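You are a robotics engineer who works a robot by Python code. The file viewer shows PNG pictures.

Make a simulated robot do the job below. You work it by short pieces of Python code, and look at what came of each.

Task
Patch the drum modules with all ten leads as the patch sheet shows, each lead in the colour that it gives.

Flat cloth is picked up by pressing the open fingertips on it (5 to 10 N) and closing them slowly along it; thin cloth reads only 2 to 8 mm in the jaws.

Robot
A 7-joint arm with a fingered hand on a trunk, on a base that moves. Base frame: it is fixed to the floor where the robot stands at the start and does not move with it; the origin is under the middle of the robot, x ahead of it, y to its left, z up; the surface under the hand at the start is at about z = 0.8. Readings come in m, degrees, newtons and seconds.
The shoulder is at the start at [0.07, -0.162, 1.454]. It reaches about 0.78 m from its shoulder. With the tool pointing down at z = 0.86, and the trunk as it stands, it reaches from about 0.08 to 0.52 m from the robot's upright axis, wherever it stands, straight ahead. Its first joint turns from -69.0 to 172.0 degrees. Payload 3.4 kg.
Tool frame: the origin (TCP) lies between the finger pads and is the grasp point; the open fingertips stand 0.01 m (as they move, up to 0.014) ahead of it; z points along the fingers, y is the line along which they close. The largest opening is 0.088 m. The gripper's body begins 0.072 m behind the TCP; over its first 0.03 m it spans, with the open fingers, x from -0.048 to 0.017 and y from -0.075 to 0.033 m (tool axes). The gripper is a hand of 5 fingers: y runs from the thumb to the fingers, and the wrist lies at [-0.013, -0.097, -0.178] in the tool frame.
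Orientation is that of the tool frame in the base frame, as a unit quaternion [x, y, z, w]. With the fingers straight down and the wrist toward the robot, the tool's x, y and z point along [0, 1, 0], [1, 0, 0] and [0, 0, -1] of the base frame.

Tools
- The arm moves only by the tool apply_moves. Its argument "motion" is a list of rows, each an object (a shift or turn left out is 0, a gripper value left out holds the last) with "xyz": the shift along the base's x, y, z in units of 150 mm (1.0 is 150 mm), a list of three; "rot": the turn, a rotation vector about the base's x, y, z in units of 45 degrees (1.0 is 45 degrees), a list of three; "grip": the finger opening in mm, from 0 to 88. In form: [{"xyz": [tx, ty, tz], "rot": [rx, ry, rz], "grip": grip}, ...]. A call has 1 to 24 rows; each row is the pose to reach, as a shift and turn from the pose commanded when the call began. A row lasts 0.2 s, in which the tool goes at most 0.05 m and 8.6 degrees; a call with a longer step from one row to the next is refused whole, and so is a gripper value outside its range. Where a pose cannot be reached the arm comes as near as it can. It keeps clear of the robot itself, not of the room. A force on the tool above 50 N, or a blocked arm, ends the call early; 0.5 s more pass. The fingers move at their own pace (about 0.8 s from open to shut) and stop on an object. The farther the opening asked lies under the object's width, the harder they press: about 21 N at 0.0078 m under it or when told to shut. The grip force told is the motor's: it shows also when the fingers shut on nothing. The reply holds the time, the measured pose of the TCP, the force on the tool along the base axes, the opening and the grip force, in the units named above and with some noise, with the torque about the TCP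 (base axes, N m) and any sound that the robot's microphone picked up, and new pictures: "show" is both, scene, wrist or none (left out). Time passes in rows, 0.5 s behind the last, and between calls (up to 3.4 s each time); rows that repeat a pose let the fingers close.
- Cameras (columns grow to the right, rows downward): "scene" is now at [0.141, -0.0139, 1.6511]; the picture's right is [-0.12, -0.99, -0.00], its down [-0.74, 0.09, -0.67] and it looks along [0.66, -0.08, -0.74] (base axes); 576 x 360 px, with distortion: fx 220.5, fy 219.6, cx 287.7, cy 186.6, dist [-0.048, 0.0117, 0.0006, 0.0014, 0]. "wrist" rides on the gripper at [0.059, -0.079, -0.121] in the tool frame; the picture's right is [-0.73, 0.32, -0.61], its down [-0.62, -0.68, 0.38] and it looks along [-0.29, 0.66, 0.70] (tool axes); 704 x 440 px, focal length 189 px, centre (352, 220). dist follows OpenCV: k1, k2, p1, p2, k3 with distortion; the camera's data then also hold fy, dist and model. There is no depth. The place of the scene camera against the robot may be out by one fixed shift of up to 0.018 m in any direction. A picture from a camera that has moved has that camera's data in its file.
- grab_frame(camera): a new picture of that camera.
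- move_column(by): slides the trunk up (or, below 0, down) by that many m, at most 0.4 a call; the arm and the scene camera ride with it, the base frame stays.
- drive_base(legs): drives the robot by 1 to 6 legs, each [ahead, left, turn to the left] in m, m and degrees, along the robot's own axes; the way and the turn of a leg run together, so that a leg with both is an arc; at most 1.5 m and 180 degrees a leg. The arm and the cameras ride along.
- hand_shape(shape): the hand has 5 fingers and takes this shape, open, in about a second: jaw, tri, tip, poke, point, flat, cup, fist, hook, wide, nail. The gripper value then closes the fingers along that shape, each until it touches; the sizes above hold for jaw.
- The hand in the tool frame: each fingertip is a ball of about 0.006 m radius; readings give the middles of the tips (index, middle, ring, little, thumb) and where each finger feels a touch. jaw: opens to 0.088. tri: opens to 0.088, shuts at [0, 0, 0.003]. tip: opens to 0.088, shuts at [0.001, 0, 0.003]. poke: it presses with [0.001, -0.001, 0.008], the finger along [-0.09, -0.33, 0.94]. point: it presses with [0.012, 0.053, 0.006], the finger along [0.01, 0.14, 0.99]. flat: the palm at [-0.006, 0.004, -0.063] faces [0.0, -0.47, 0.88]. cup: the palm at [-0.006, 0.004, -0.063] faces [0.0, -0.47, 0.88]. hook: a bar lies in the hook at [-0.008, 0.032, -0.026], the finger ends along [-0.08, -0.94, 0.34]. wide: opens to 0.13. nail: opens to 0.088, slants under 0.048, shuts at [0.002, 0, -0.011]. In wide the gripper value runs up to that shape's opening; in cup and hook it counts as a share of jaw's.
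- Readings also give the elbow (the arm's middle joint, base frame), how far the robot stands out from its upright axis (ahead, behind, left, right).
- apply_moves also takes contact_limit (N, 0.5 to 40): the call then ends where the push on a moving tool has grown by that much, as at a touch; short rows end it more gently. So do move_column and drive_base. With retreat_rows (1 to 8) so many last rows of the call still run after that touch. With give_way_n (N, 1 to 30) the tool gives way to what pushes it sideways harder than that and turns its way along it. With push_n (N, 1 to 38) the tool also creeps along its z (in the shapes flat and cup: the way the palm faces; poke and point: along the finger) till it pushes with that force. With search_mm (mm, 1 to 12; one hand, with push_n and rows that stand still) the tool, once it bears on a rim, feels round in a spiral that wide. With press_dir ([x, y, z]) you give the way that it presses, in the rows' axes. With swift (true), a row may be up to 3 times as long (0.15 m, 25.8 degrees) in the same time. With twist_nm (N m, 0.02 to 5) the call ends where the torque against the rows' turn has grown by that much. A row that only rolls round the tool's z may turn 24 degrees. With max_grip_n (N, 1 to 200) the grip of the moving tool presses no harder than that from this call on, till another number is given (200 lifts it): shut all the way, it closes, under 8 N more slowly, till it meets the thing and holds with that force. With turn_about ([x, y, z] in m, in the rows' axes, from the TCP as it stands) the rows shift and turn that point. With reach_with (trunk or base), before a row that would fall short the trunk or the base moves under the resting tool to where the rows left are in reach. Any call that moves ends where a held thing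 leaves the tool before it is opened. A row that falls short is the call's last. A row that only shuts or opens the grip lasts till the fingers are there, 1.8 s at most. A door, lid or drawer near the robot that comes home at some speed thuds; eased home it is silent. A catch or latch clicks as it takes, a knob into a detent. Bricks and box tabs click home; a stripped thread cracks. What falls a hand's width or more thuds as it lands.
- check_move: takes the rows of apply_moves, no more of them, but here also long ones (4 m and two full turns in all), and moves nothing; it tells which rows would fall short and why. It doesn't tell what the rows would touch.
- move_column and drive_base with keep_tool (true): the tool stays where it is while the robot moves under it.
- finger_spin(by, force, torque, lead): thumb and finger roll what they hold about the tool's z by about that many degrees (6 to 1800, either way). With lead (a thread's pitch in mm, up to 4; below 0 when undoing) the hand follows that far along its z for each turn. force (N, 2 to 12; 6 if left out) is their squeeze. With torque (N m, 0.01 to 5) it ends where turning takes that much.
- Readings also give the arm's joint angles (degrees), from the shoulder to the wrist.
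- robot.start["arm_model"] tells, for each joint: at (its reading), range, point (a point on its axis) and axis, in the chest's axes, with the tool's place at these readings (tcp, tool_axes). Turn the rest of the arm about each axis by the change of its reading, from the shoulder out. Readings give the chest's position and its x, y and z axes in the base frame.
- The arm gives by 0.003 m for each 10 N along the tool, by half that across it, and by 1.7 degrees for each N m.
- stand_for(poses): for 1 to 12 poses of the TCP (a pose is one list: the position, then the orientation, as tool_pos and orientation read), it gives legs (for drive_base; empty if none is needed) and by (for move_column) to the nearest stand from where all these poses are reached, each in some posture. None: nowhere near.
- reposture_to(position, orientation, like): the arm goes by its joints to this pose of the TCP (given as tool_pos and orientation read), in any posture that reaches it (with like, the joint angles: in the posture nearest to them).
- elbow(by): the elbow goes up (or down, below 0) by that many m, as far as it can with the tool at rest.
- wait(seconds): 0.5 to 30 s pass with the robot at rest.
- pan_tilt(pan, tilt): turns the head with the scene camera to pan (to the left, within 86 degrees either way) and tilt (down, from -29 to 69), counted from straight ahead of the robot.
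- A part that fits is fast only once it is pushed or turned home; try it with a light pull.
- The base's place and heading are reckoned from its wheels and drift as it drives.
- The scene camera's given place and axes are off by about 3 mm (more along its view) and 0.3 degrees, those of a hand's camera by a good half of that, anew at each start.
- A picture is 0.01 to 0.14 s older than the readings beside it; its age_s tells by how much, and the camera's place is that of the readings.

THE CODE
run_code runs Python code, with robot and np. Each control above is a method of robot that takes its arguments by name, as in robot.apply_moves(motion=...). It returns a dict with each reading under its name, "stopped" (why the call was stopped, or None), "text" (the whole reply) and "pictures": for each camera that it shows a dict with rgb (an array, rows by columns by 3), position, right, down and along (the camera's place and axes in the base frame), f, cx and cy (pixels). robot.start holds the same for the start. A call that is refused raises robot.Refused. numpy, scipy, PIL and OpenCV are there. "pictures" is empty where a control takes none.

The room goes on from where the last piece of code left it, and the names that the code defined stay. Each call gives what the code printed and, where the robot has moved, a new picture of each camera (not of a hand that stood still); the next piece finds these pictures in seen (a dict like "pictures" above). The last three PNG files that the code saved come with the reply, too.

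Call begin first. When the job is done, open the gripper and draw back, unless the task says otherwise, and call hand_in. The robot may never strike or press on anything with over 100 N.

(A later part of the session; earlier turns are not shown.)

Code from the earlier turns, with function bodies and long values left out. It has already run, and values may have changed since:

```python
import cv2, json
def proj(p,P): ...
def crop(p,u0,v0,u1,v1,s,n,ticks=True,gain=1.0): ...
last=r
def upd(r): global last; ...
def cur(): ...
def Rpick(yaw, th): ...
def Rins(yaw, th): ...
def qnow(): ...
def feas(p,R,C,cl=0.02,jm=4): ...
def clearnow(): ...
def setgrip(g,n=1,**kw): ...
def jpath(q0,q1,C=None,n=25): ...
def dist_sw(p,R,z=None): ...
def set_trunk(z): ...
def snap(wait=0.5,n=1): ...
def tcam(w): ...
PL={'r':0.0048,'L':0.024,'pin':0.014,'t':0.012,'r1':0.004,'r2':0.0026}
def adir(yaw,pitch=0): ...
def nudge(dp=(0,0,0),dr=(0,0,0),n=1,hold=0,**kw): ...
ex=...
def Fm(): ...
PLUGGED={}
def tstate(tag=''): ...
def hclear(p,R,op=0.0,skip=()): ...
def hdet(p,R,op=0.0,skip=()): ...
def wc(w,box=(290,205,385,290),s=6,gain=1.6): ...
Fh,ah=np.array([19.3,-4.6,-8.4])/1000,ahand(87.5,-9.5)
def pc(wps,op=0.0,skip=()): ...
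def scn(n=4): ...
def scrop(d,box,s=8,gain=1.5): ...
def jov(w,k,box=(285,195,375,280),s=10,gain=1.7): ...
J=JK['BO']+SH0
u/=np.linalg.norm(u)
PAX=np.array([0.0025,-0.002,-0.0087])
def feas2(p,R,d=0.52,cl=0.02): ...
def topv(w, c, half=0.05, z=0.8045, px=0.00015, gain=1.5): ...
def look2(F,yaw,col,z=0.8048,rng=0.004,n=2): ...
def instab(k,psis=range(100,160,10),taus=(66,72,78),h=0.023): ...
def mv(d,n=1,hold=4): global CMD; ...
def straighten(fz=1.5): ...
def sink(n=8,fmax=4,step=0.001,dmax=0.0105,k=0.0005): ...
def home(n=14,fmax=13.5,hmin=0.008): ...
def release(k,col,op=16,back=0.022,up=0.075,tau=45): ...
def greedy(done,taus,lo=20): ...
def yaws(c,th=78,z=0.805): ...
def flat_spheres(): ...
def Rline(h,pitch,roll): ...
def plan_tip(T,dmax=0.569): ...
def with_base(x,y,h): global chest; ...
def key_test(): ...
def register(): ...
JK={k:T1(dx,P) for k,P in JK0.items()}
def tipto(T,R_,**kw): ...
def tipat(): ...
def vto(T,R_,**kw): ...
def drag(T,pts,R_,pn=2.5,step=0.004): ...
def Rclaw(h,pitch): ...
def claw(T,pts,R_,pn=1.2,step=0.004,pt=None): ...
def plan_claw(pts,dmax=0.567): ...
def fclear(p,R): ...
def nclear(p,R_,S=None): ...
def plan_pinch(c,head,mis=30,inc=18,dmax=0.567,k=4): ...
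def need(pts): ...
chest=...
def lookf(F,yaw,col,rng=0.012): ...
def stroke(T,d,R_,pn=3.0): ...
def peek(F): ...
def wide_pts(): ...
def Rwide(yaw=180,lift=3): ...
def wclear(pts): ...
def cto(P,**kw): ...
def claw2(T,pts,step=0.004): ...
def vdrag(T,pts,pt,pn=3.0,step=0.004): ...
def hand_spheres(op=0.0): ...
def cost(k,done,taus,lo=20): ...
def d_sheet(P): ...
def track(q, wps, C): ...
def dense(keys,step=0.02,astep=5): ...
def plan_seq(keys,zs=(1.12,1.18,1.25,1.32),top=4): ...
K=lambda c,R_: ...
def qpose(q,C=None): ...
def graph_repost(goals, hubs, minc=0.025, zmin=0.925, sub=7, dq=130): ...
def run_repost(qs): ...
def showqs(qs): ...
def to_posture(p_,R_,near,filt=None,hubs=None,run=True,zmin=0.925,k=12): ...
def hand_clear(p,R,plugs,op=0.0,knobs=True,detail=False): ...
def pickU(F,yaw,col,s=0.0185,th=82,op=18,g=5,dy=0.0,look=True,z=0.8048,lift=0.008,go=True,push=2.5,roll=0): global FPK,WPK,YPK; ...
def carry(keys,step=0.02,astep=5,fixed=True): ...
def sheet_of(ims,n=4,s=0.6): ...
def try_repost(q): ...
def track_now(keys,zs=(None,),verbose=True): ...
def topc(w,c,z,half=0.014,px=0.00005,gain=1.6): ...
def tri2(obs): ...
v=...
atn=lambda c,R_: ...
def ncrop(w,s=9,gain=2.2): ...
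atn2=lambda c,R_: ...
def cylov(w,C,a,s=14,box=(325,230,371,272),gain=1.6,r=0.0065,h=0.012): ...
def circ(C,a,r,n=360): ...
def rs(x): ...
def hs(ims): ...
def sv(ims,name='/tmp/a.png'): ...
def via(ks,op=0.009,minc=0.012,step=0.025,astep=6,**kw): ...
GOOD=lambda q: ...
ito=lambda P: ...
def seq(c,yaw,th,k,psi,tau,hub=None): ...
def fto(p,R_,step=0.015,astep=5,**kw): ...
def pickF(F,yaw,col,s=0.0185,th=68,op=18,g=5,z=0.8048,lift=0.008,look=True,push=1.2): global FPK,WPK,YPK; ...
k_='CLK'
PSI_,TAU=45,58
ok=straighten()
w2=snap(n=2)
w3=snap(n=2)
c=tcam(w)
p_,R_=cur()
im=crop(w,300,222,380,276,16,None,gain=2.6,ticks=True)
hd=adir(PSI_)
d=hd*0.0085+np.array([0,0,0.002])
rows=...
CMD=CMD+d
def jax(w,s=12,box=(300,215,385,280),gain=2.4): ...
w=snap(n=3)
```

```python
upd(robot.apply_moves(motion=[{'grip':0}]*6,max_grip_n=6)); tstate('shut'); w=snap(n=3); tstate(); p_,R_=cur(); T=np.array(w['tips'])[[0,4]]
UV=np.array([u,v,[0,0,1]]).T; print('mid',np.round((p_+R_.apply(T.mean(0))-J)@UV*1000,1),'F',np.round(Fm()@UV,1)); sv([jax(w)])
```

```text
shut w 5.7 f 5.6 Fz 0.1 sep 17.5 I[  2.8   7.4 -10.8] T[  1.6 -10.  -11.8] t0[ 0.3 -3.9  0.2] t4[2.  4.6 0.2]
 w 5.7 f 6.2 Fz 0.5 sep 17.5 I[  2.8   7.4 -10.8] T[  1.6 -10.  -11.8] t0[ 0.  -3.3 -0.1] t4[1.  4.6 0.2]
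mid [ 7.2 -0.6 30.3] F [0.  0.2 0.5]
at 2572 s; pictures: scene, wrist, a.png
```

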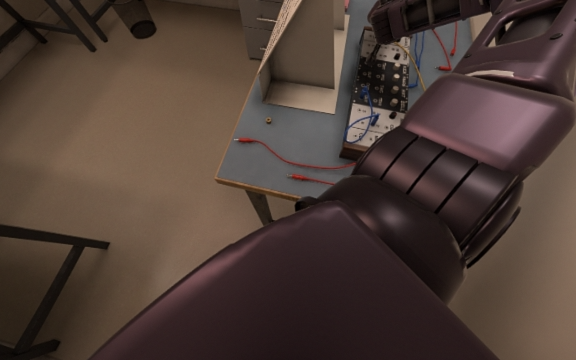

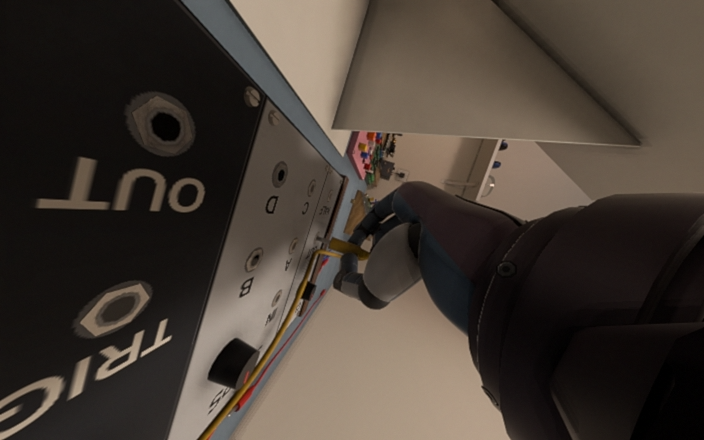

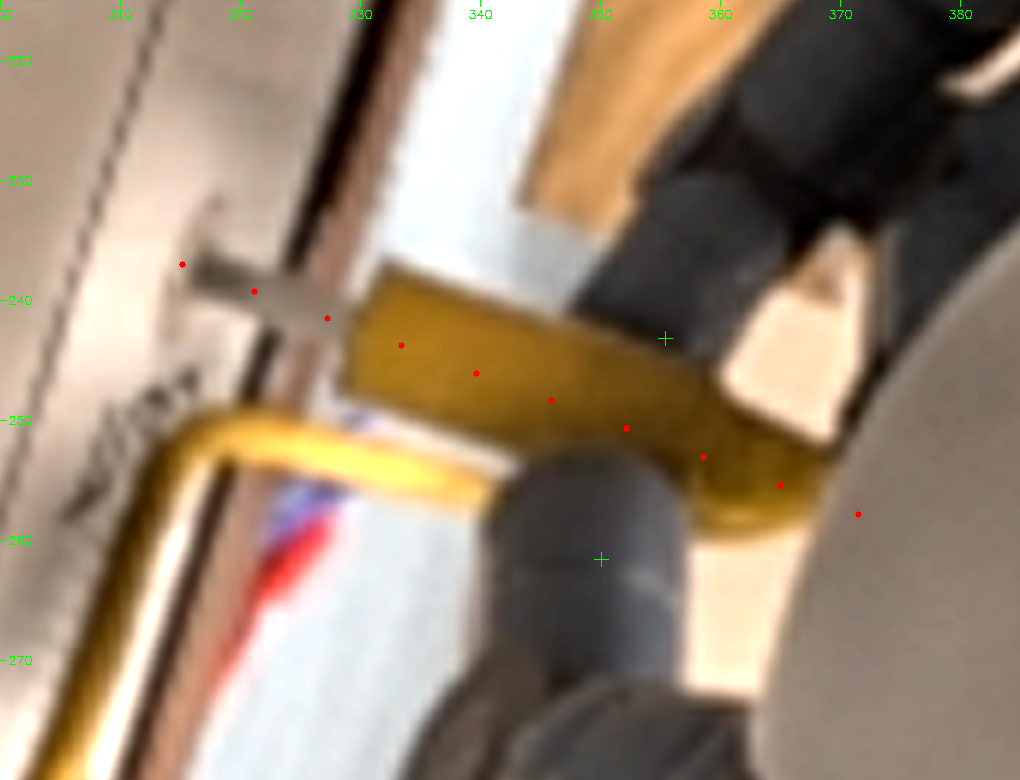

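```python
def setpinch(e):
    global PAX,CMD
    PAX=np.array(last['fingertips'])[[0,4]].mean(0); CMD=np.array(e)-cur()[1].apply(PAX-(Fh+ah*PL['pin']))
setpinch(u*0.0065+v*0.001+[0,0,0.0303]); ok=straighten(); w2=snap(n=2); tstate()
if ok: sink(3,fmax=3.5,dmax=0.02)
w3=snap(n=2); tstate(); sv([jax(x,9) for x in (w2,w3)])
```

```text
str pinch cmd 5.1 0.7 h 29.8 read 5.8 -1.9 30.8 | F 0.4 0.2 1.4 w 5.7 g 6 
  str pinch cmd 3.7 0.6 h 29.8 read 5.8 -1.9 30.7 | F 0.5 0.3 1.3 w 5.7 g 6 
  str pinch cmd 2.3 0.3 h 29.8 read 2.8 -3.0 31.1 | F 0.4 0.0 0.5 w 5.9 g 6 
  str pinch cmd 0.9 0.1 h 29.3 read 2.9 -2.7 31.9 | F 0.5 0.0 1.8 w 5.9 g 6 
  str pinch cmd 0.0 0.0 h 29.3 read 2.3 -2.4 31.7 | F 0.4 0.2 2.1 w 6.0 g 6 
 w 6.0 f 6.4 Fz 2.4 sep 18.3 I[  2.8   7.4 -10.8] T[  2.  -10.9 -10.7] t0[-0.3 -4.   0.5] t4[ 0.9  5.9 -2. ]
   pinch cmd 0.0 0.0 h 28.3 read 1.2 -1.0 30.4 | F 0.4 0.3 2.5 w 5.7 g 6 
   pinch cmd -0.1 0.0 h 27.3 read 1.3 -0.7 29.1 | F 0.1 0.3 3.5 w 5.7 g 6 
 w 4.5 f 6.0 Fz 3.7 sep 17.5 I[ 4.3  8.  -9.9] T[  2.3  -9.3 -11.4] t0[-1.  -4.8 -0.9] t4[-0.8  2.7 -1. ]
at 2581 s; pictures: scene, wrist, a.png
```

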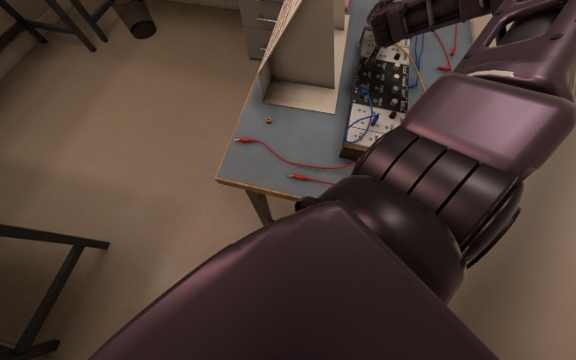

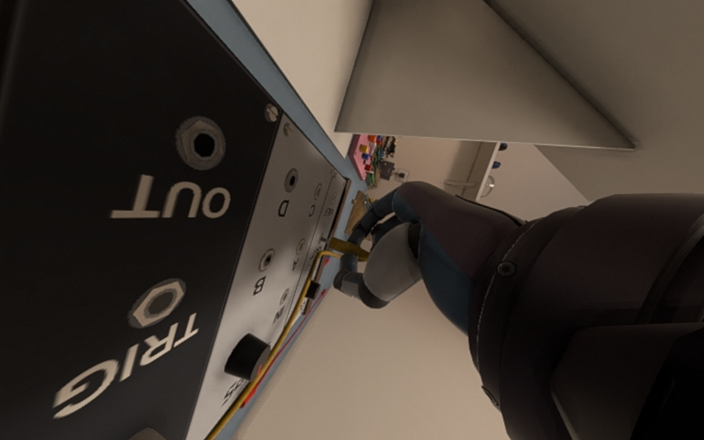

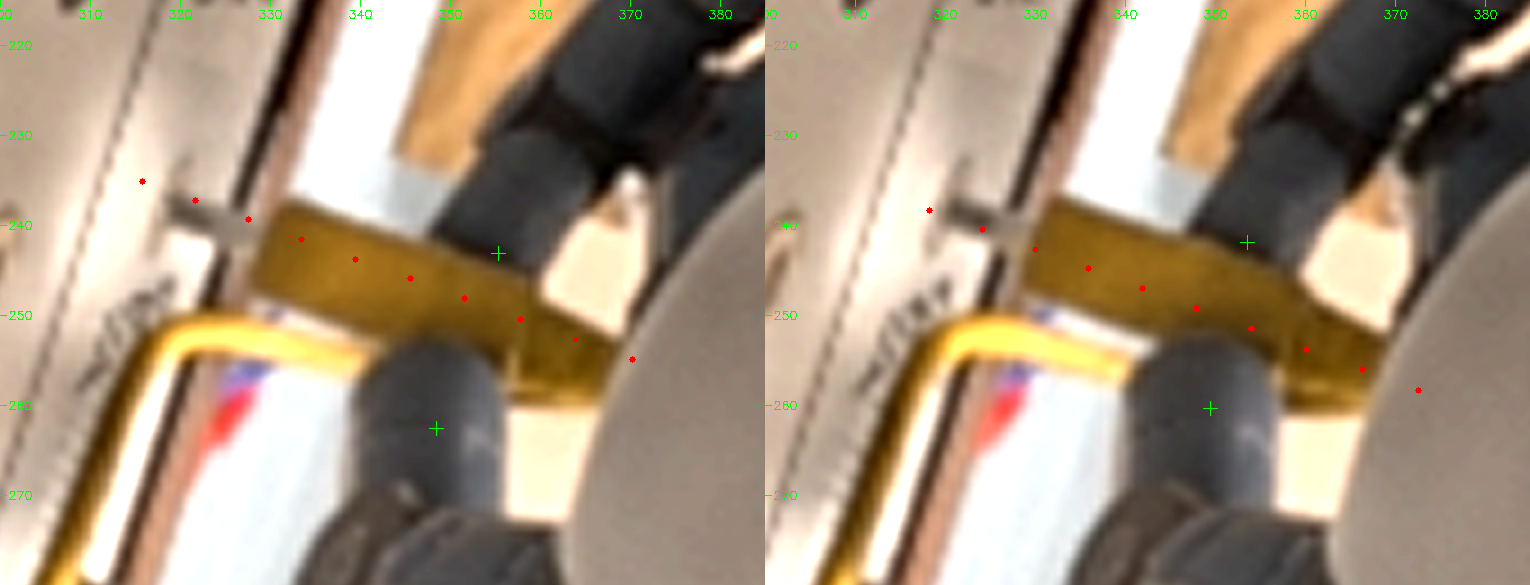

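```python
mv([0,0,0.001],hold=1); upd(robot.apply_moves(motion=[{'grip':0}]*5,max_grip_n=16)); tstate('firm')
ok=home(); print(ok); w3=snap(n=2); tstate(); sv([jax(w3,12)])
```

```text
firm w 4.8 f 16.5 Fz 0.9 sep 16.7 I[  3.9   7.  -10.9] T[  4.   -9.7 -12.1] t0[-0.1 -2.6 -0.8] t4[-0.8  4.8  0.3]
   pinch cmd 0.2 0.1 h 26.8 read 2.5 -1.1 27.2 | F 1.2 0.4 3.3 w 4.8 g 16 
   pinch cmd 0.7 0.2 h 25.3 read 2.0 -0.9 27.8 | F 0.6 0.5 3.0 w 4.9 g 15 
   pinch cmd 1.0 0.3 h 23.8 read 2.5 -0.7 26.7 | F 1.1 0.8 3.0 w 4.9 g 16 
   pinch cmd 1.6 0.3 h 22.3 read 2.7 -2.1 24.6 | F 1.2 0.4 6.0 w 5.2 g 16 
   pinch cmd 2.1 0.4 h 21.3 read 2.6 -2.3 24.4 | F 1.1 0.2 5.5 w 5.2 g 16 
   pinch cmd 2.5 0.5 h 20.3 read 3.6 -0.2 25.1 | F 0.7 -0.7 7.4 w 5.2 g 17 
   pinch cmd 2.7 0.2 h 19.3 read 3.8 -1.4 24.5 | F 0.3 -1.3 9.0 w 5.4 g 16 
   pinch cmd 2.8 -0.3 h 18.3 read 4.5 -0.9 23.2 | F 0.4 -0.3 8.2 w 5.4 g 16 
   pinch cmd 2.8 -0.3 h 17.3 read 4.4 -0.8 22.7 | F 0.2 -0.6 9.0 w 5.5 g 16 
   pinch cmd 2.9 -0.5 h 16.3 read 4.1 -1.6 18.9 | F 0.7 -0.8 6.9 w 4.9 g 16 ['heard: snap']
  after pinch cmd 3.0 -0.5 h 15.3 read 4.3 -1.9 18.6 | F -0.4 -0.5 7.9 w 4.9 g 16 
True
 w 4.8 f 15.8 Fz 6.4 sep 15.3 I[  3.1   6.9 -11.7] T[  2.5  -8.4 -12.4] t0[ 0.  -2.4 -0.4] t4[0.9 2.6 0.8]
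at 2593 s; pictures: scene, wrist, a.png
```

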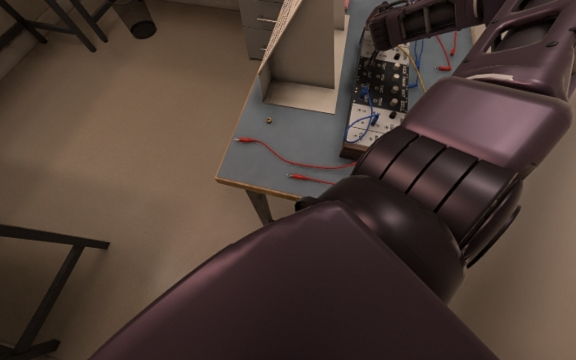

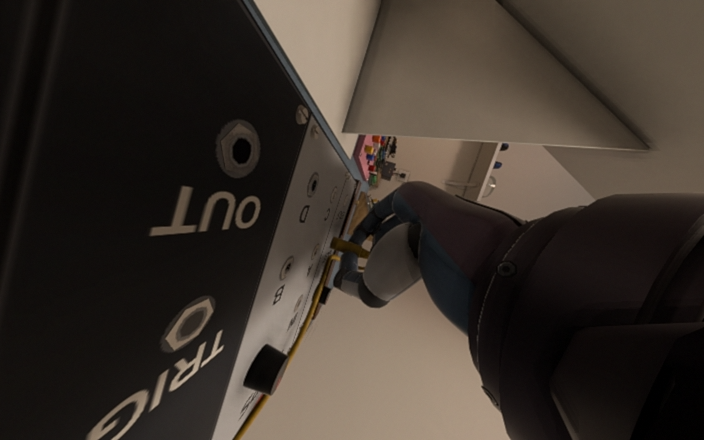

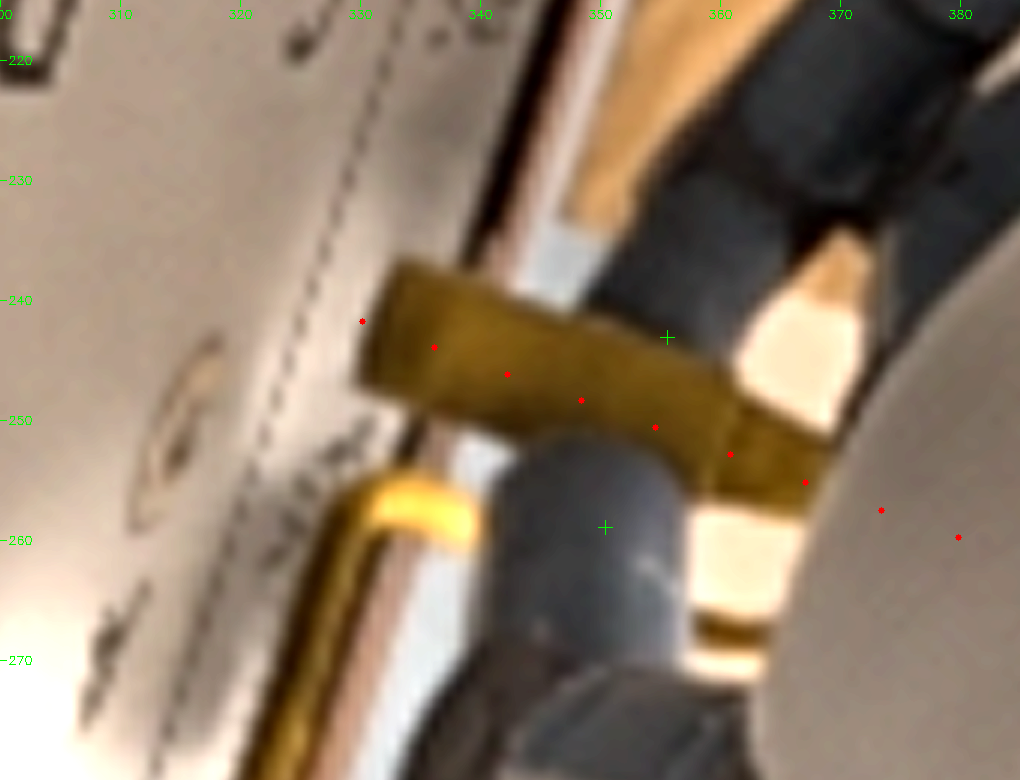

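```python
print(PLUGGED)
def release2(k,col,op=16,back=0.022,up=0.075,tau=40):
    PLUGGED[k]=col
    nudge([0,0,0.0035],hold=3); setgrip(op,n=4)
    p0,R0=cur(); z=R0.apply([0,0,1]); psi=np.degrees(np.arctan2(z[1],z[0]))
    r=fto(p0-z*back+[0,0,0.008],R0,step=0.008,contact_limit=3); s1=r['stopped']
    r=fto(p0-z*(back+0.01)+[0,0,up],Rins(psi,tau),step=0.015); print('  released',s1,r['stopped'],np.round(Fm(),1),last['joint angles'])
release2('CLK','yellow'); w=snap(n=2); d=scn(); sv([scrop(d,(330,0,510,200),5)])
```

```text
{'BO': 'b', 'M2': 'b'}
  released None None [0.3 0.1 0.1] [-9.7, 126.7, -36.0, 96.4, 44.2, -23.2, 54.5]
at 2599 s; pictures: scene, wrist, a.png
```

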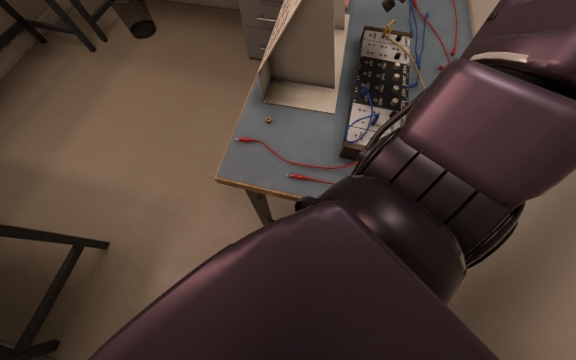

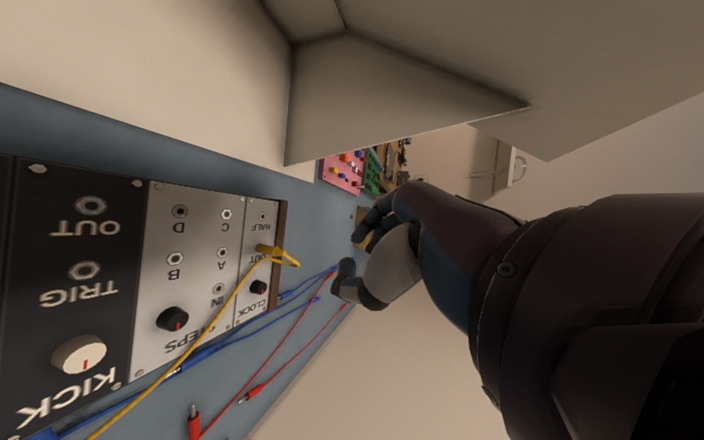

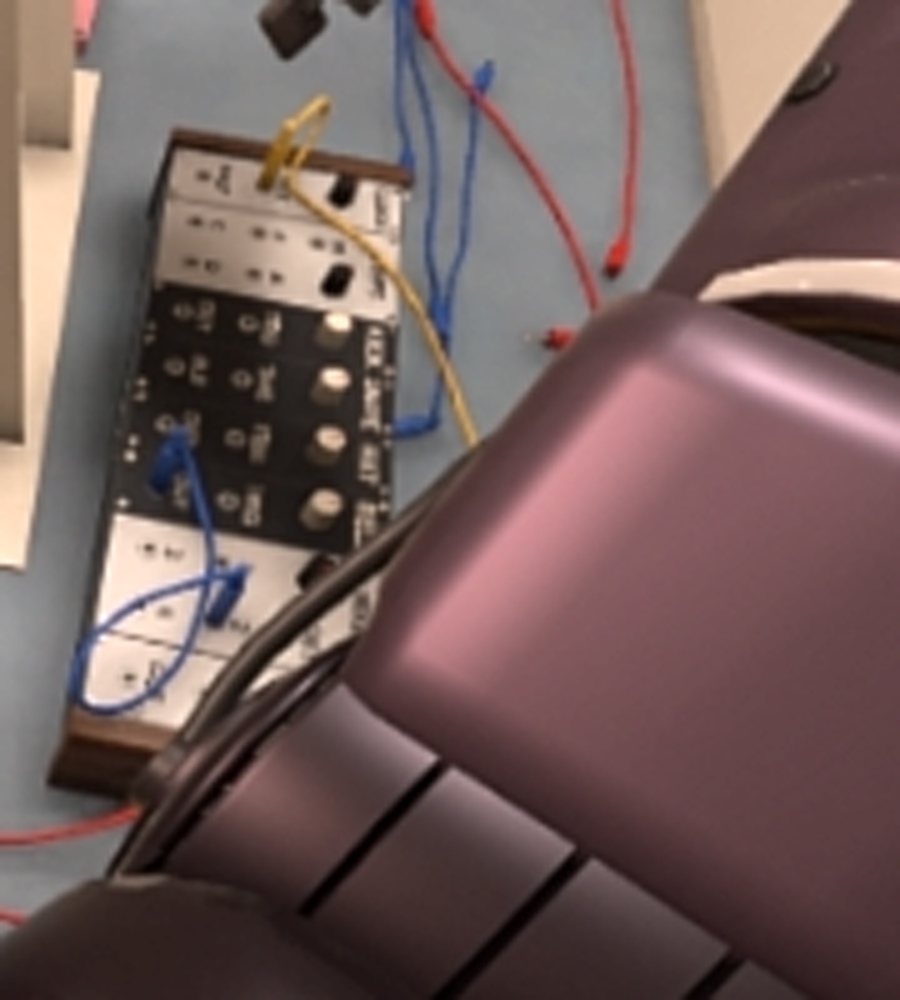

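```python
ks=[((0.57,-0.02,0.96),Rins(45,20)),((0.62,-0.10,0.94),Rpick(215,100))]; keys=[K(*k) for k in ks]; print(pc(keys,0.009),[round(dist_sw(*k),3) for k in keys]); o=track_now(keys,(None,1.2,1.28))
set_trunk(1.22); print(last['joint angles']); o=track_now(keys)
if o[0][0]>3 and o[0][1]>0.012:
    for k in keys: fto(*k,step=0.02)
    w=snap(n=2); print(last['joint angles']); sv([topv(w,(0.66,-0.17),half=0.1,px=0.00025)])
```

```text
[(0.0464, 'sheet'), (0.0824, 'wall')] [np.float64(0.437), np.float64(0.395)]
  z None n 12/12 margin 8@11 clear 0.039@0 [ -3. 139. -81. 105.  73.  27.  48.]
  z 1.2 n 7/12 margin -50@6 clear -1.000@6 [ 10. 114. -62.  92.  34.  -6.  60.]
  z 1.28 n 1/12 margin -50@0 clear -1.000@0 [-10. 127. -36.  96.  44. -23.  54.]
[-17.3, 101.7, -23.5, 91.2, 24.3, -35.2, 54.6]
  z None n 7/12 margin -50@6 clear -1.000@6 [  8. 112. -63.  91.  12.  -7.  82.]
at 2602 s; pictures: scene, wrist
```

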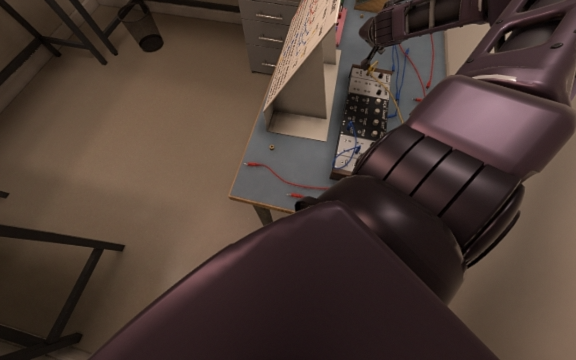

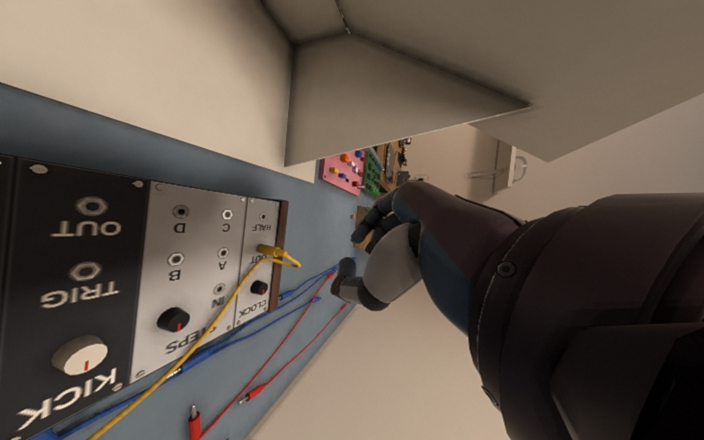

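```python
for yw,th in ((250,115),(270,115),(290,110),(290,90)):
    ks=[((0.57,-0.03,0.96),Rins(65,30)),((0.62,-0.13,0.93),Rpick(yw,th))]; keys=[K(*k) for k in ks]; print(yw,th,pc(keys,0.009),[round(dist_sw(*k),3) for k in keys]); o=track_now(keys)
for P in ((0.66,-0.17),(0.64,-0.15),(0.68,-0.2)): print(P,[(th,yaws(P,th)) for th in (68,78,86)])
```

```text
250 115 [(0.0465, 'sheet'), (0.0561, 'wall')] [np.float64(0.437), np.float64(0.402)]
  z None n 13/13 margin 26@12 clear 0.010@12 [  50.  121. -109.  103.   53.   14.    3.]
270 115 [(0.0465, 'sheet'), (0.031, 'wall')] [np.float64(0.437), np.float64(0.438)]
  z None n 13/13 margin 29@12 clear 0.019@12 [  47.  118. -109.   92.   24.   33.   18.]
290 110 [(0.0465, 'sheet'), (0.0221, 'wall')] [np.float64(0.437), np.float64(0.48)]
  z None n 17/17 margin 27@16 clear 0.024@16 [  42.  111. -104.   78.    8.   54.   23.]
290 90 [(0.0465, 'sheet'), (0.042, 'wall')] [np.float64(0.437), np.float64(0.515)]
  z None n 18/18 margin 12@17 clear 0.040@0 [ 29. 103. -90.  63.  -5.  69.  46.]
(0.66, -0.17) [(68, [[0, 165]]), (78, [[0, 180], [345, 345]]), (86, [[0, 195], [345, 345]])]
(0.64, -0.15) [(68, [[45, 180]]), (78, [[0, 0], [30, 195]]), (86, [[0, 225], [285, 300]])]
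(0.68, -0.2) [(68, [[0, 150], [345, 345]]), (78, [[0, 165]]), (86, [[0, 180]])]
at 2602 s; pictures: none, as the robot has not moved
```

```python
ks=[((0.57,-0.03,0.96),Rins(65,30)),((0.615,-0.13,0.93),Rpick(285,95))]; keys=[K(*k) for k in ks]
for k in keys: fto(*k,step=0.02)
w=snap(n=2); print(last['joint angles']); sv([topv(w,(0.66,-0.17),half=0.1,px=0.00025)])
```

```text
[58.9, 108.0, -106.6, 70.6, -17.1, 61.7, 54.5]
at 2607 s; pictures: scene, wrist, a.png
```

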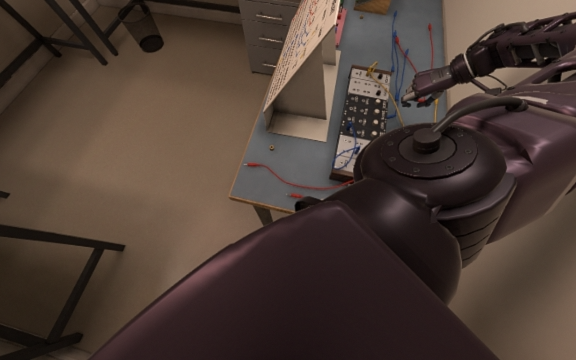

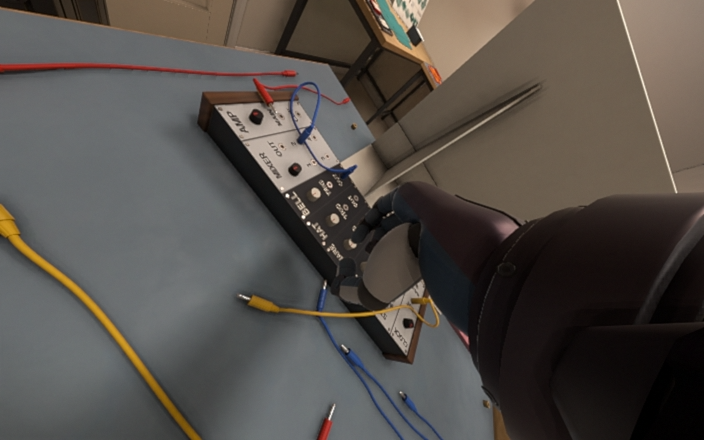

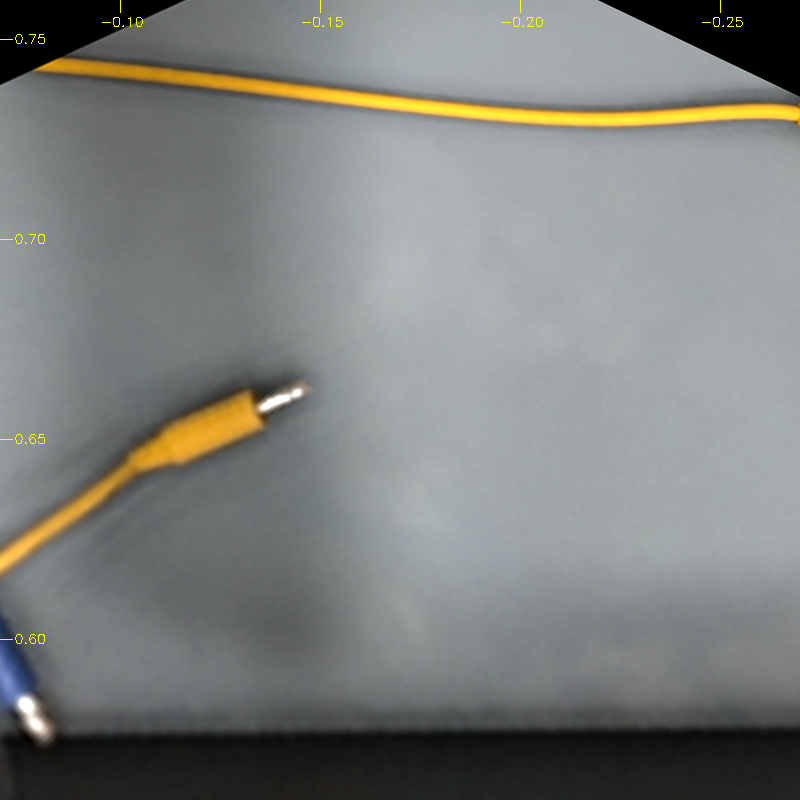

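```python
F,yaw,rms,w=look2(np.array([0.657,-0.134,0.8048]),295,'yellow'); c=F-adir(yaw)*0.0185
for yw in (yaw,yaw+8):
  for th in (76,80,84,88):
    k=K(c,Rpick(yw,th)); print(round(yw),th,hclear(*k,0.009),[round(dist_sw(*k,z),3) for z in (1.0,1.05,1.1,1.15)],feas2(*k,cl=0.012))
instab('IN',psis=range(90,160,10),taus=(58,66,72,78))
```

```text
plug [ 0.6582 -0.134   0.8048] yaw 293.9 rms 0.09 | edge [-0.4  0.7] 0.2
294 76 (0.0137, 'table') [np.float64(0.558), np.float64(0.563), np.float64(0.573), np.float64(0.587)] 0
294 80 (0.0157, 'table') [np.float64(0.55), np.float64(0.556), np.float64(0.565), np.float64(0.579)] 0
294 84 (0.0171, 'table') [np.float64(0.543), np.float64(0.548), np.float64(0.558), np.float64(0.571)] 0
294 88 (0.0171, 'wall') [np.float64(0.536), np.float64(0.541), np.float64(0.55), np.float64(0.564)] 0
302 76 (0.0137, 'table') [np.float64(0.56), np.float64(0.565), np.float64(0.575), np.float64(0.589)] 0
302 80 (0.0157, 'table') [np.float64(0.553), np.float64(0.559), np.float64(0.568), np.float64(0.582)] 0
302 84 (0.0171, 'table') [np.float64(0.547), np.float64(0.552), np.float64(0.562), np.float64(0.575)] 0
302 88 (0.0179, 'table') [np.float64(0.541), np.float64(0.546), np.float64(0.555), np.float64(0.569)] 0
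90 58:  16 case  r80 | 66:  16 case  r79 | 72:  13 knob  r76 | 78:   6 knob  r66
100 58:  16 case  r71 | 66:  16 case  r73 | 72:  12 knob  r70 | 78:   5 knob  r60
110 58:  16 case  r70 | 66:  16 case  r60 | 72:  11 knob  r54 | 78:   5 knob  r53
120 58:  16 case  r70 | 66:  13 knob  r71 | 72:  10 knob  r68 | 78:   5 knob  r63
130 58:  13 knob  r19 | 66:  10 knob  r20 | 72:   7 knob  r20 | 78:   4 knob  r22
140 58:   9 knob  r0 | 66:   7 knob  r0 | 72:   5 knob  r0 | 78:   2 knob  r0
150 58:   7 knob  r0 | 66:   5 knob  r0 | 72:   4 knob  r0 | 78:   2 knob  r0
at 2608 s; pictures: scene, wrist
```

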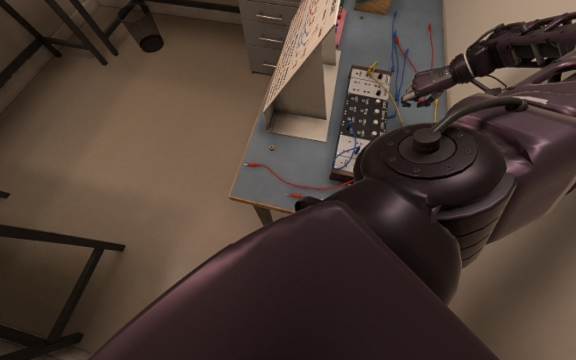

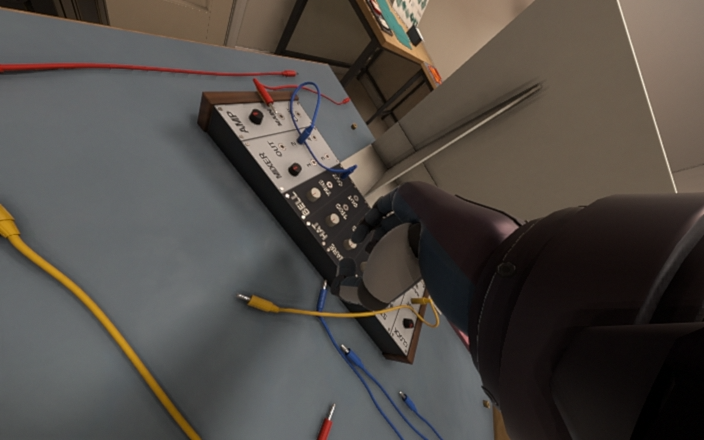

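```python
C=chest()
print([ (round(j['range'][0]),round(j['range'][1])) for j in robot.start['arm_model']['joints']] if 'joints' in robot.start['arm_model'] else robot.start['arm_model'].keys())
for th in (82,88,92):
  for z in (1.0,1.06,1.12):
    k=K(c,Rpick(yaw,th)); out=[]
    for cl,jm in ((-0.1,-30),(-0.1,3),(0.005,-30),(0.005,3)):
        Q,E=feas(*k,(np.r_[C[0][:2],z],C[1]),cl=cl,jm=jm); out.append(len(Q))
        if (cl,jm)==(0.005,-30) and len(Q): ex=np.round(np.degrees(min(Q,key=lambda q:np.abs(q-qnow()).max())))
        elif (cl,jm)==(0.005,-30): ex=None
    print(th,z,out,ex)
```

```text
dict_keys(['at', 'range', 'point', 'axis', 'slides', 'tcp', 'tool_axes'])
82 1.0 [0, 0, 0, 0] None
82 1.06 [0, 0, 0, 0] None
82 1.12 [0, 0, 0, 0] None
88 1.0 [0, 0, 0, 0] None
88 1.06 [0, 0, 0, 0] None
88 1.12 [0, 0, 0, 0] None
92 1.0 [0, 0, 0, 0] None
92 1.06 [6, 0, 6, 0] [ 39. 104. -93.  54. -12.  81.  44.]
92 1.12 [19, 0, 19, 0] [  46.   95. -110.   45.   -3.   79.   37.]
at 2608 s; pictures: none, as the robot has not moved
```

```python
print(robot.start['arm_model']['range'])
for yw in (yaw,yaw-10):
  for th in (96,100,105,110):
    k=K(c,Rpick(yw,th)); print(round(yw),th,hclear(*k,0.009),feas2(*k,cl=0.008),end=''); track_now([K(c+[0,0,0.03],Rpick(yw,th)),k])
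for P in ((0.628,-0.108),(0.635,-0.11)): print(P,[(th,yaws(P,th)) for th in (68,72,76,82)])
```

```text
[[-66.0, 170.0], [-23.0, 147.0], [-147.0, 147.0], [2.0, 144.0], [-164.0, 164.0], [-81.0, 81.0], [-172.0, 172.0]]
294 96 (0.0076, 'wall') 7  z None n 8/9 margin -99@7 clear -1.000@7 [  29.   80. -120.   30.   26.   81.   23.]
294 100 (0.0028, 'wall') 0  z None n 9/9 margin -99@8 clear -1.000@8 [  21.   78. -114.   30.   30.   79.   18.]
294 105 (-0.0031, 'wall') 0  z None n 6/9 margin -50@5 clear -1.000@5 [  62.   96. -132.   54.   10.   65.   25.]
294 110 (-0.0089, 'wall') 0  z None n 8/8 margin 1@4 clear -0.007@6 [  29.   77. -137.   36.   54.   77.    1.]
284 96 (0.0026, 'wall') 0  z None n 9/9 margin 2@8 clear 0.005@6 [  27.   74. -135.   27.   49.   79.   25.]
284 100 (-0.0002, 'wall') 0  z None n 6/9 margin -50@5 clear -1.000@5 [  72.   98. -138.   56.    5.   62.   35.]
284 105 (-0.0037, 'wall') 0  z None n 9/9 margin 6@5 clear -0.002@6 [  32.   80. -133.   42.   50.   70.   10.]
284 110 (-0.0072, 'wall') 0  z None n 7/9 margin -50@6 clear -1.000@6 [  73.   98. -146.   59.   20.   57.   18.]
(0.628, -0.108) [(68, [[60, 195]]), (72, [[45, 195]]), (76, [[30, 210]]), (82, [[45, 225], [270, 270]])]
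(0.635, -0.11) [(68, [[45, 180]]), (72, [[45, 195]]), (76, [[15, 15], [45, 195]]), (82, [[15, 210]])]
at 2608 s; pictures: none, as the robot has not moved
```

```python
root=F-adir(yaw)*0.036; MTn=np.array([0.0022,-0.001,-0.011])
def pk(P,yw,th=88): R_=Rpick(yw,th); return (np.array(P,float)-R_.apply(MTn),R_)
def arcpt(hd,z=0.8068,r=0.037,off=0.012): return np.r_[(root+adir(hd)*r+adir(hd+90)*off)[:2],z]
arc=[pk(arcpt(h),y,t) for h,y,t in zip(np.linspace(yaw+10,215,10),np.linspace(195,155,10),np.linspace(92,88,10))]
pre=[K((0.60,-0.13,0.93),Rpick(240,110)),K((0.62,-0.13,0.92),Rpick(200,105)),pk(arcpt(yaw+10,0.84),195,92)]
print([(round(a*1000),b) for a,b in pc(pre+arc,0.0)]); track_now(pre+arc,(None,1.15,1.28))
```

```text
[(39, 'wall'), (76, 'case'), (37, 'wall'), (20, 'table'), (20, 'table'), (20, 'table'), (20, 'table'), (20, 'table'), (20, 'table'), (20, 'table'), (20, 'table'), (20, 'table'), (19, 'case')]
  z None n 11/36 margin -50@10 clear -1.000@10 [  63.  122. -110.  103.  -31.    8.   90.]
  z 1.15 n 36/36 margin 6@26 clear -0.006@5 [ 23. 108. -91. 111.  17. -41. 146.]
  z 1.28 n 11/36 margin -50@10 clear -1.000@10 [  70.  115. -124.   97.   31.    6.   27.]
at 2608 s; pictures: none, as the robot has not moved
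```

```python
c2=root+adir(215)*0.0175
rest=[K(c2+[0,0,0.04],Rpick(170,88)),K(c2+[0,0,0.03],Rpick(215,82)),K(c2,Rpick(215,82)),K(c2+[-0.01,0,0.1],Rpick(215,92)),K((0.56,-0.04,0.96),Rins(70,30)),K(JK['IN']+[0,0,0.075],Rins(100,60)),K(JK['IN']+[0,0,0.022],Rins(100,70))]
res=plan_seq([pre[-1]]+arc+rest,zs=(1.1,1.16,1.22,1.26),top=8)
```

```text
z 1.10 margin 9 clear 0.033 [120.  53. 105. 102. 117.  66.  49.] -> [148.  70. 126.  82.  99.  67. -52.]
  z 1.22 margin 11 clear 0.025 [-33.  27.  68.  89.  50. -63. -20.] -> [  -5.   33.   61.   60.   92.  -60. -161.]
  z 1.16 margin 3 clear 0.033 [112.  59. 118.  97. 122.  62.  43.] -> [150.  84. 135.  73.  88.  57. -54.]
  z 1.10 margin 3 clear 0.033 [-54. 126. -76. 102. 115.  62.  47.] -> [-25. 108. -58.  82.  95.  63. -52.]
  z 1.16 margin 1 clear 0.033 [147.  66. 105.  97. 115.  44.  31.] -> [150.  84. 135.  73.  88.  57. -54.]
  z 1.10 margin 0 clear 0.033 [-23. 123. -85. 102. 107.  43.  38.] -> [-16. 107. -62.  82.  92.  60. -53.]
  z 1.10 margin 0 clear 0.033 [ 10. 123. -95. 102. 101.  23.  28.] -> [-16. 107. -62.  82.  92.  60. -53.]
  z 1.10 margin 0 clear 0.033 [150.  56.  97. 102. 109.  47.  39.] -> [148.  70. 126.  82.  99.  67. -52.]
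at 2608 s; pictures: none, as the robot has not moved
```

```python
fto(*K((0.585,-0.13,0.94),Rpick(270,100)),step=0.02); set_trunk(1.13); print(last['joint angles'],clearnow())
pre=[K((0.57,-0.11,0.95),Rpick(235,105)),K((0.61,-0.12,0.93),Rpick(200,100)),pk(arcpt(yaw+10,0.84),195,92)]
print(pc(pre,0.009)); o=track_now(pre+arc)
if o[0][0]>1 and o[0][1]>0.008:
    for k in pre: fto(*k,step=0.02); print(last['joint angles'],clearnow())
```

```text
elbow by 0.036 -> [0.6771, -0.307, 1.2933]
[23.1, 126.0, -81.9, 92.3, 9.9, 46.6, 52.6] 0.060500000000000054
[(0.067, 'wall'), (0.0806, 'case'), (0.0369, 'wall')]
  z None n 12/34 margin -50@11 clear -1.000@11 [ 26. 132. -80. 112.   9.   3.  87.]
at 2612 s; pictures: scene, wrist
```

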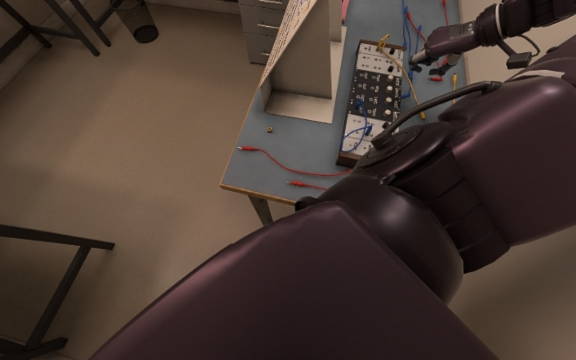

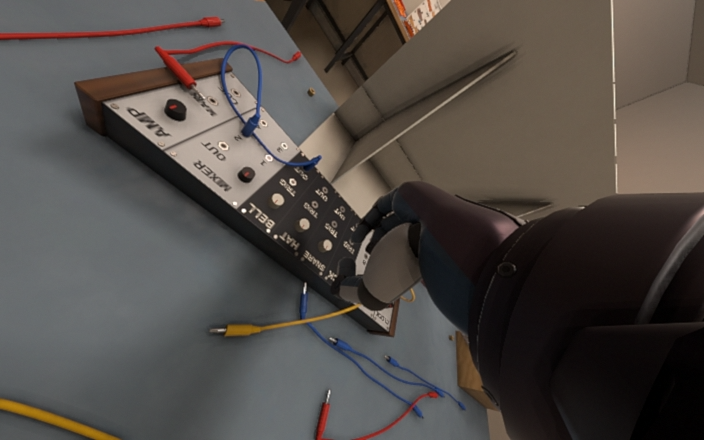

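```python
kg=K((0.61,-0.11,0.95),Rpick(195,98))
ok=to_posture(*kg,np.array([-20,135,-85,105,107,40,35]),filt=GOOD,hubs=[cur(),kg],run=True); print(ok,last['joint angles'],clearnow())
pre=[pk(arcpt(yaw+10,0.84),195,92)]; print(pc(pre,0.009)); o=track_now(pre+arc+rest)
```

```text
none
None [23.1, 126.0, -81.9, 92.3, 9.9, 46.6, 52.6] 0.060500000000000054
[(0.0352, 'wall')]
  z None n 71/71 margin 15@70 clear -0.035@21 [ 145.  131. -132.   77.  123.  -36. -149.]
at 2612 s; pictures: none, as the robot has not moved
```

```python
for kg in (K((0.61,-0.11,0.95),Rpick(195,98)),K((0.61,-0.08,0.95),Rpick(195,90)),K((0.62,-0.11,0.86),Rpick(195,92))):
    Q,E=feas(*kg,chest(),cl=0.03,jm=4); print(dist_sw(*kg),len(Q))
    for q in Q[::6]:
        if np.degrees(q[2])<0: cc,zz,ps=jpath(qnow(),q); print('   ',np.round(np.degrees(q)),round(cc,3),round(zz,3))
```

```text
0.3617259476064105 44
    [-28. 143. -77. 114. 112.  36.  40.] 0.058 0.923
    [  1. 137. -77. 114. 132.  12.   4.] 0.058 0.923
    [ -28.  143.  -77.  114.  -68.  -36. -140.] 0.02 0.909
    [  6. 136. -77. 114. -32.  -9. 166.] 0.058 0.907
0.4039633744013159 57
    [-60. 143. -81. 102. 111.  67.  69.] 0.045 0.923
    [-33. 139. -77. 102.  98.  43.  62.] 0.058 0.923
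    [ -4. 134. -76. 102.  81.  18.  62.] 0.058 0.923
    [ -60.  143.  -81.  102.  -69.  -67. -111.] -0.011 0.907
    [ -33.  139.  -77.  102.  -82.  -43. -118.] 0.008 0.908
    [  -4.  134.  -76.  102.  -99.  -18. -118.] 0.02 0.908
    [ 34. 128. -80. 102. 106. -13.  19.] 0.036 0.923
0.39159223409050237 48
    [-60. 133. -67. 106. 122.  59.  47.] 0.058 0.84
    [-27. 125. -72. 106. 118.  36.  30.] 0.058 0.84
    [ 13. 121. -86. 106. 134.  15.  -5.] 0.058 0.84
    [ -39.  127.  -70.  106.  -62.  -44. -144.] 0.027 0.84
    [  -1.  122.  -81.  106.  -57.  -21. -167.] 0.034 0.84
at 2612 s; pictures: none, as the robot has not moved
```

```python
kg=K((0.61,-0.11,0.95),Rpick(195,98))
ok=to_posture(*kg,np.array([-20,138,-80,114,115,30,35]),filt=GOOD,hubs=[cur(),kg],run=True,zmin=0.916); print(ok,last['joint angles'],clearnow())
print(pc(pre,0.009)); o=track_now(pre+arc+rest)
```

```text
[ -4. 138. -76. 114. 123.  16.  16.] 0.058 0.923 [ 0.56 -0.13  0.93] [ 0.61 -0.08  0.96]
  asked [ -4. 138. -76. 114. 123.  16.  16.] got [-4.8, 139.0, -76.5, 114.0, 120.9, 16.5, 18.7] 
True [-4.8, 139.0, -76.5, 114.0, 120.9, 16.5, 18.7] 0.12054029793790981
[(0.0369, 'wall')]
  z None n 62/62 margin 0@17 clear 0.033@32 [-47. 107. -43.  77. 101.  69. -53.]
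at 2615 s; pictures: scene, wrist
```

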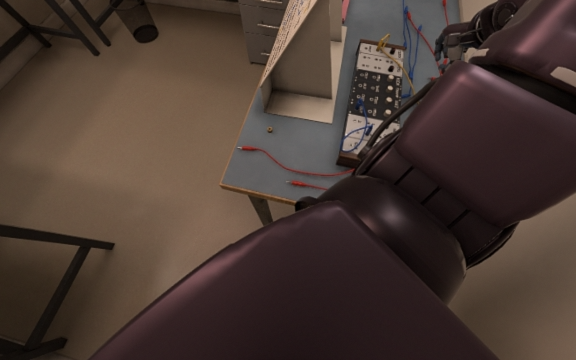

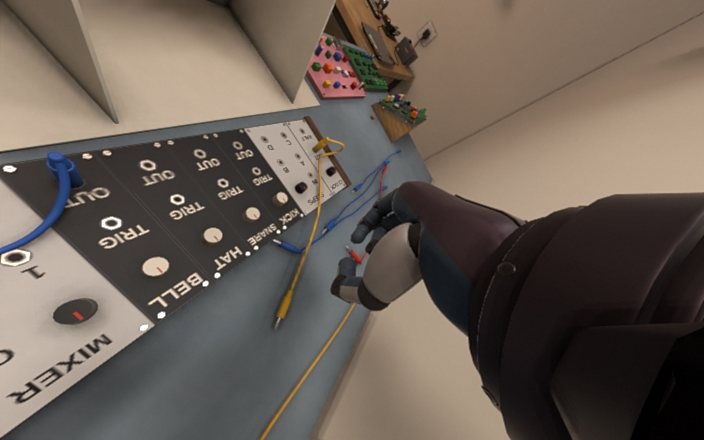

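```python
setgrip(1,n=3,max_grip_n=3); fto(*pre[0],step=0.02); fto(*pk(arcpt(yaw+10,0.815),195,92),step=0.01,hold=1)
r=nudge([0,0,-0.013],n=8,contact_limit=1.8); p_,R_=cur(); zt=(p_+R_.apply(MTn))[2]; print(r['stopped'] is not None,zt,Fm())
nudge([0,0,0.001],hold=1); dz=zt+0.0008-0.8068; ims=[]
for i,k in enumerate(arc):
    r=fto(k[0]+[0,0,dz],k[1],step=0.004,contact_limit=3)
    if r['stopped']: print(i,r['stopped'],Fm()); break
    if i in (3,6,9): ims.append(wc(snap(n=1),box=(270,190,400,320),s=4))
nudge([0.003,-0.006,0.002],n=2); nudge([0,0,0.03],n=3); fto(*K((0.655,-0.11,0.85),Rpick(190,90)),grip=18); w=snap(n=2); sv([topv(w,(0.63,-0.11),half=0.05,px=0.00018)]); sv(ims,'/tmp/b.png'); print(last['joint angles'])
```

```text
True 0.8059039932135976 [-0.2  1.   1.3]
5 stopped in row 2: the force on the tool changed by as much as was asked; the commanded pose now lies on the row's line, as far along as the tool got [ 0.3 -0.7  1.8]
[12.8, 119.5, -91.6, 101.6, 118.9, 17.3, 15.2]
at 2633 s; pictures: scene, wrist, a.png, b.png
```

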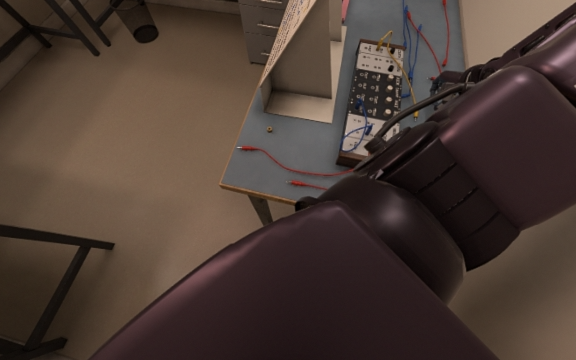

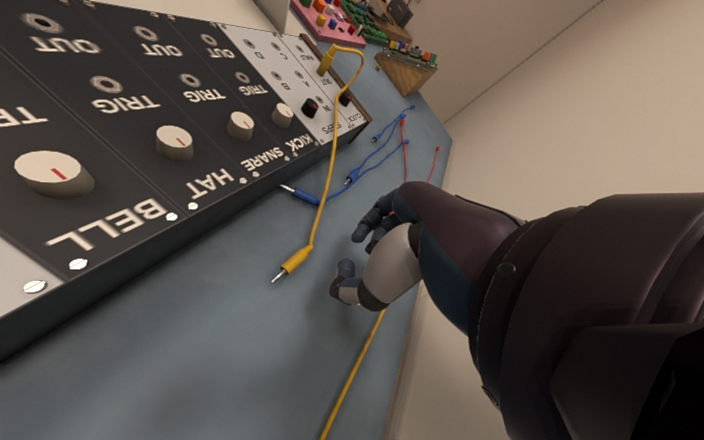

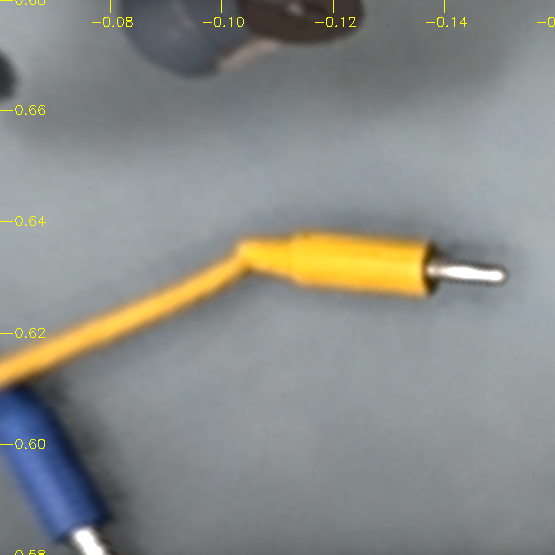

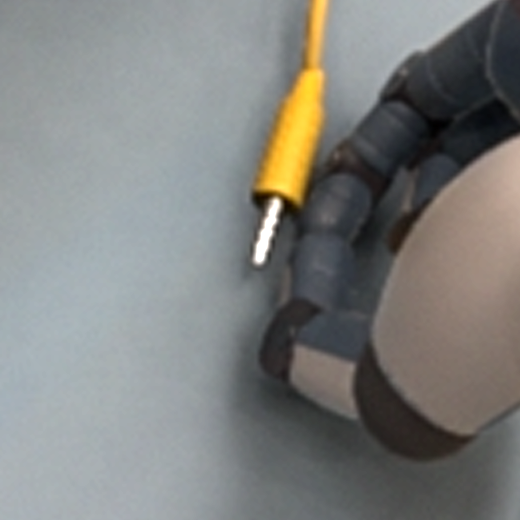

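```python
F,yaw,rms,w=look2(np.array([0.631,-0.138,0.8048]),265,'yellow'); c=F-adir(yaw)*0.0185
for th in (76,80,84,88):
    k=K(c,Rpick(yaw,th)); print(th,hclear(*k,0.009),hdet(*k,0.009)['wall'],[(z,len(feas(*k,(np.r_[C[0][:2],z],C[1]),cl=0.01,jm=2)[0])) for z in (1.05,1.1,1.15,1.2)])
```

```text
plug [ 0.6319 -0.1364  0.8048] yaw 266.2 rms 0.12 | edge [0.2 0.6] 0.4
76 (0.0137, 'table') 0.014367790252595311 [(1.05, 6), (1.1, 14), (1.15, 2), (1.2, 0)]
80 (0.0142, 'case') 0.0151154454975118 [(1.05, 29), (1.1, 35), (1.15, 14), (1.2, 15)]
84 (0.0141, 'case') 0.015877510550169657 [(1.05, 41), (1.1, 49), (1.15, 36), (1.2, 33)]
88 (0.014, 'case') 0.016650272706235245 [(1.05, 39), (1.1, 57), (1.15, 68), (1.2, 41)]
at 2633 s; pictures: scene, wrist
```

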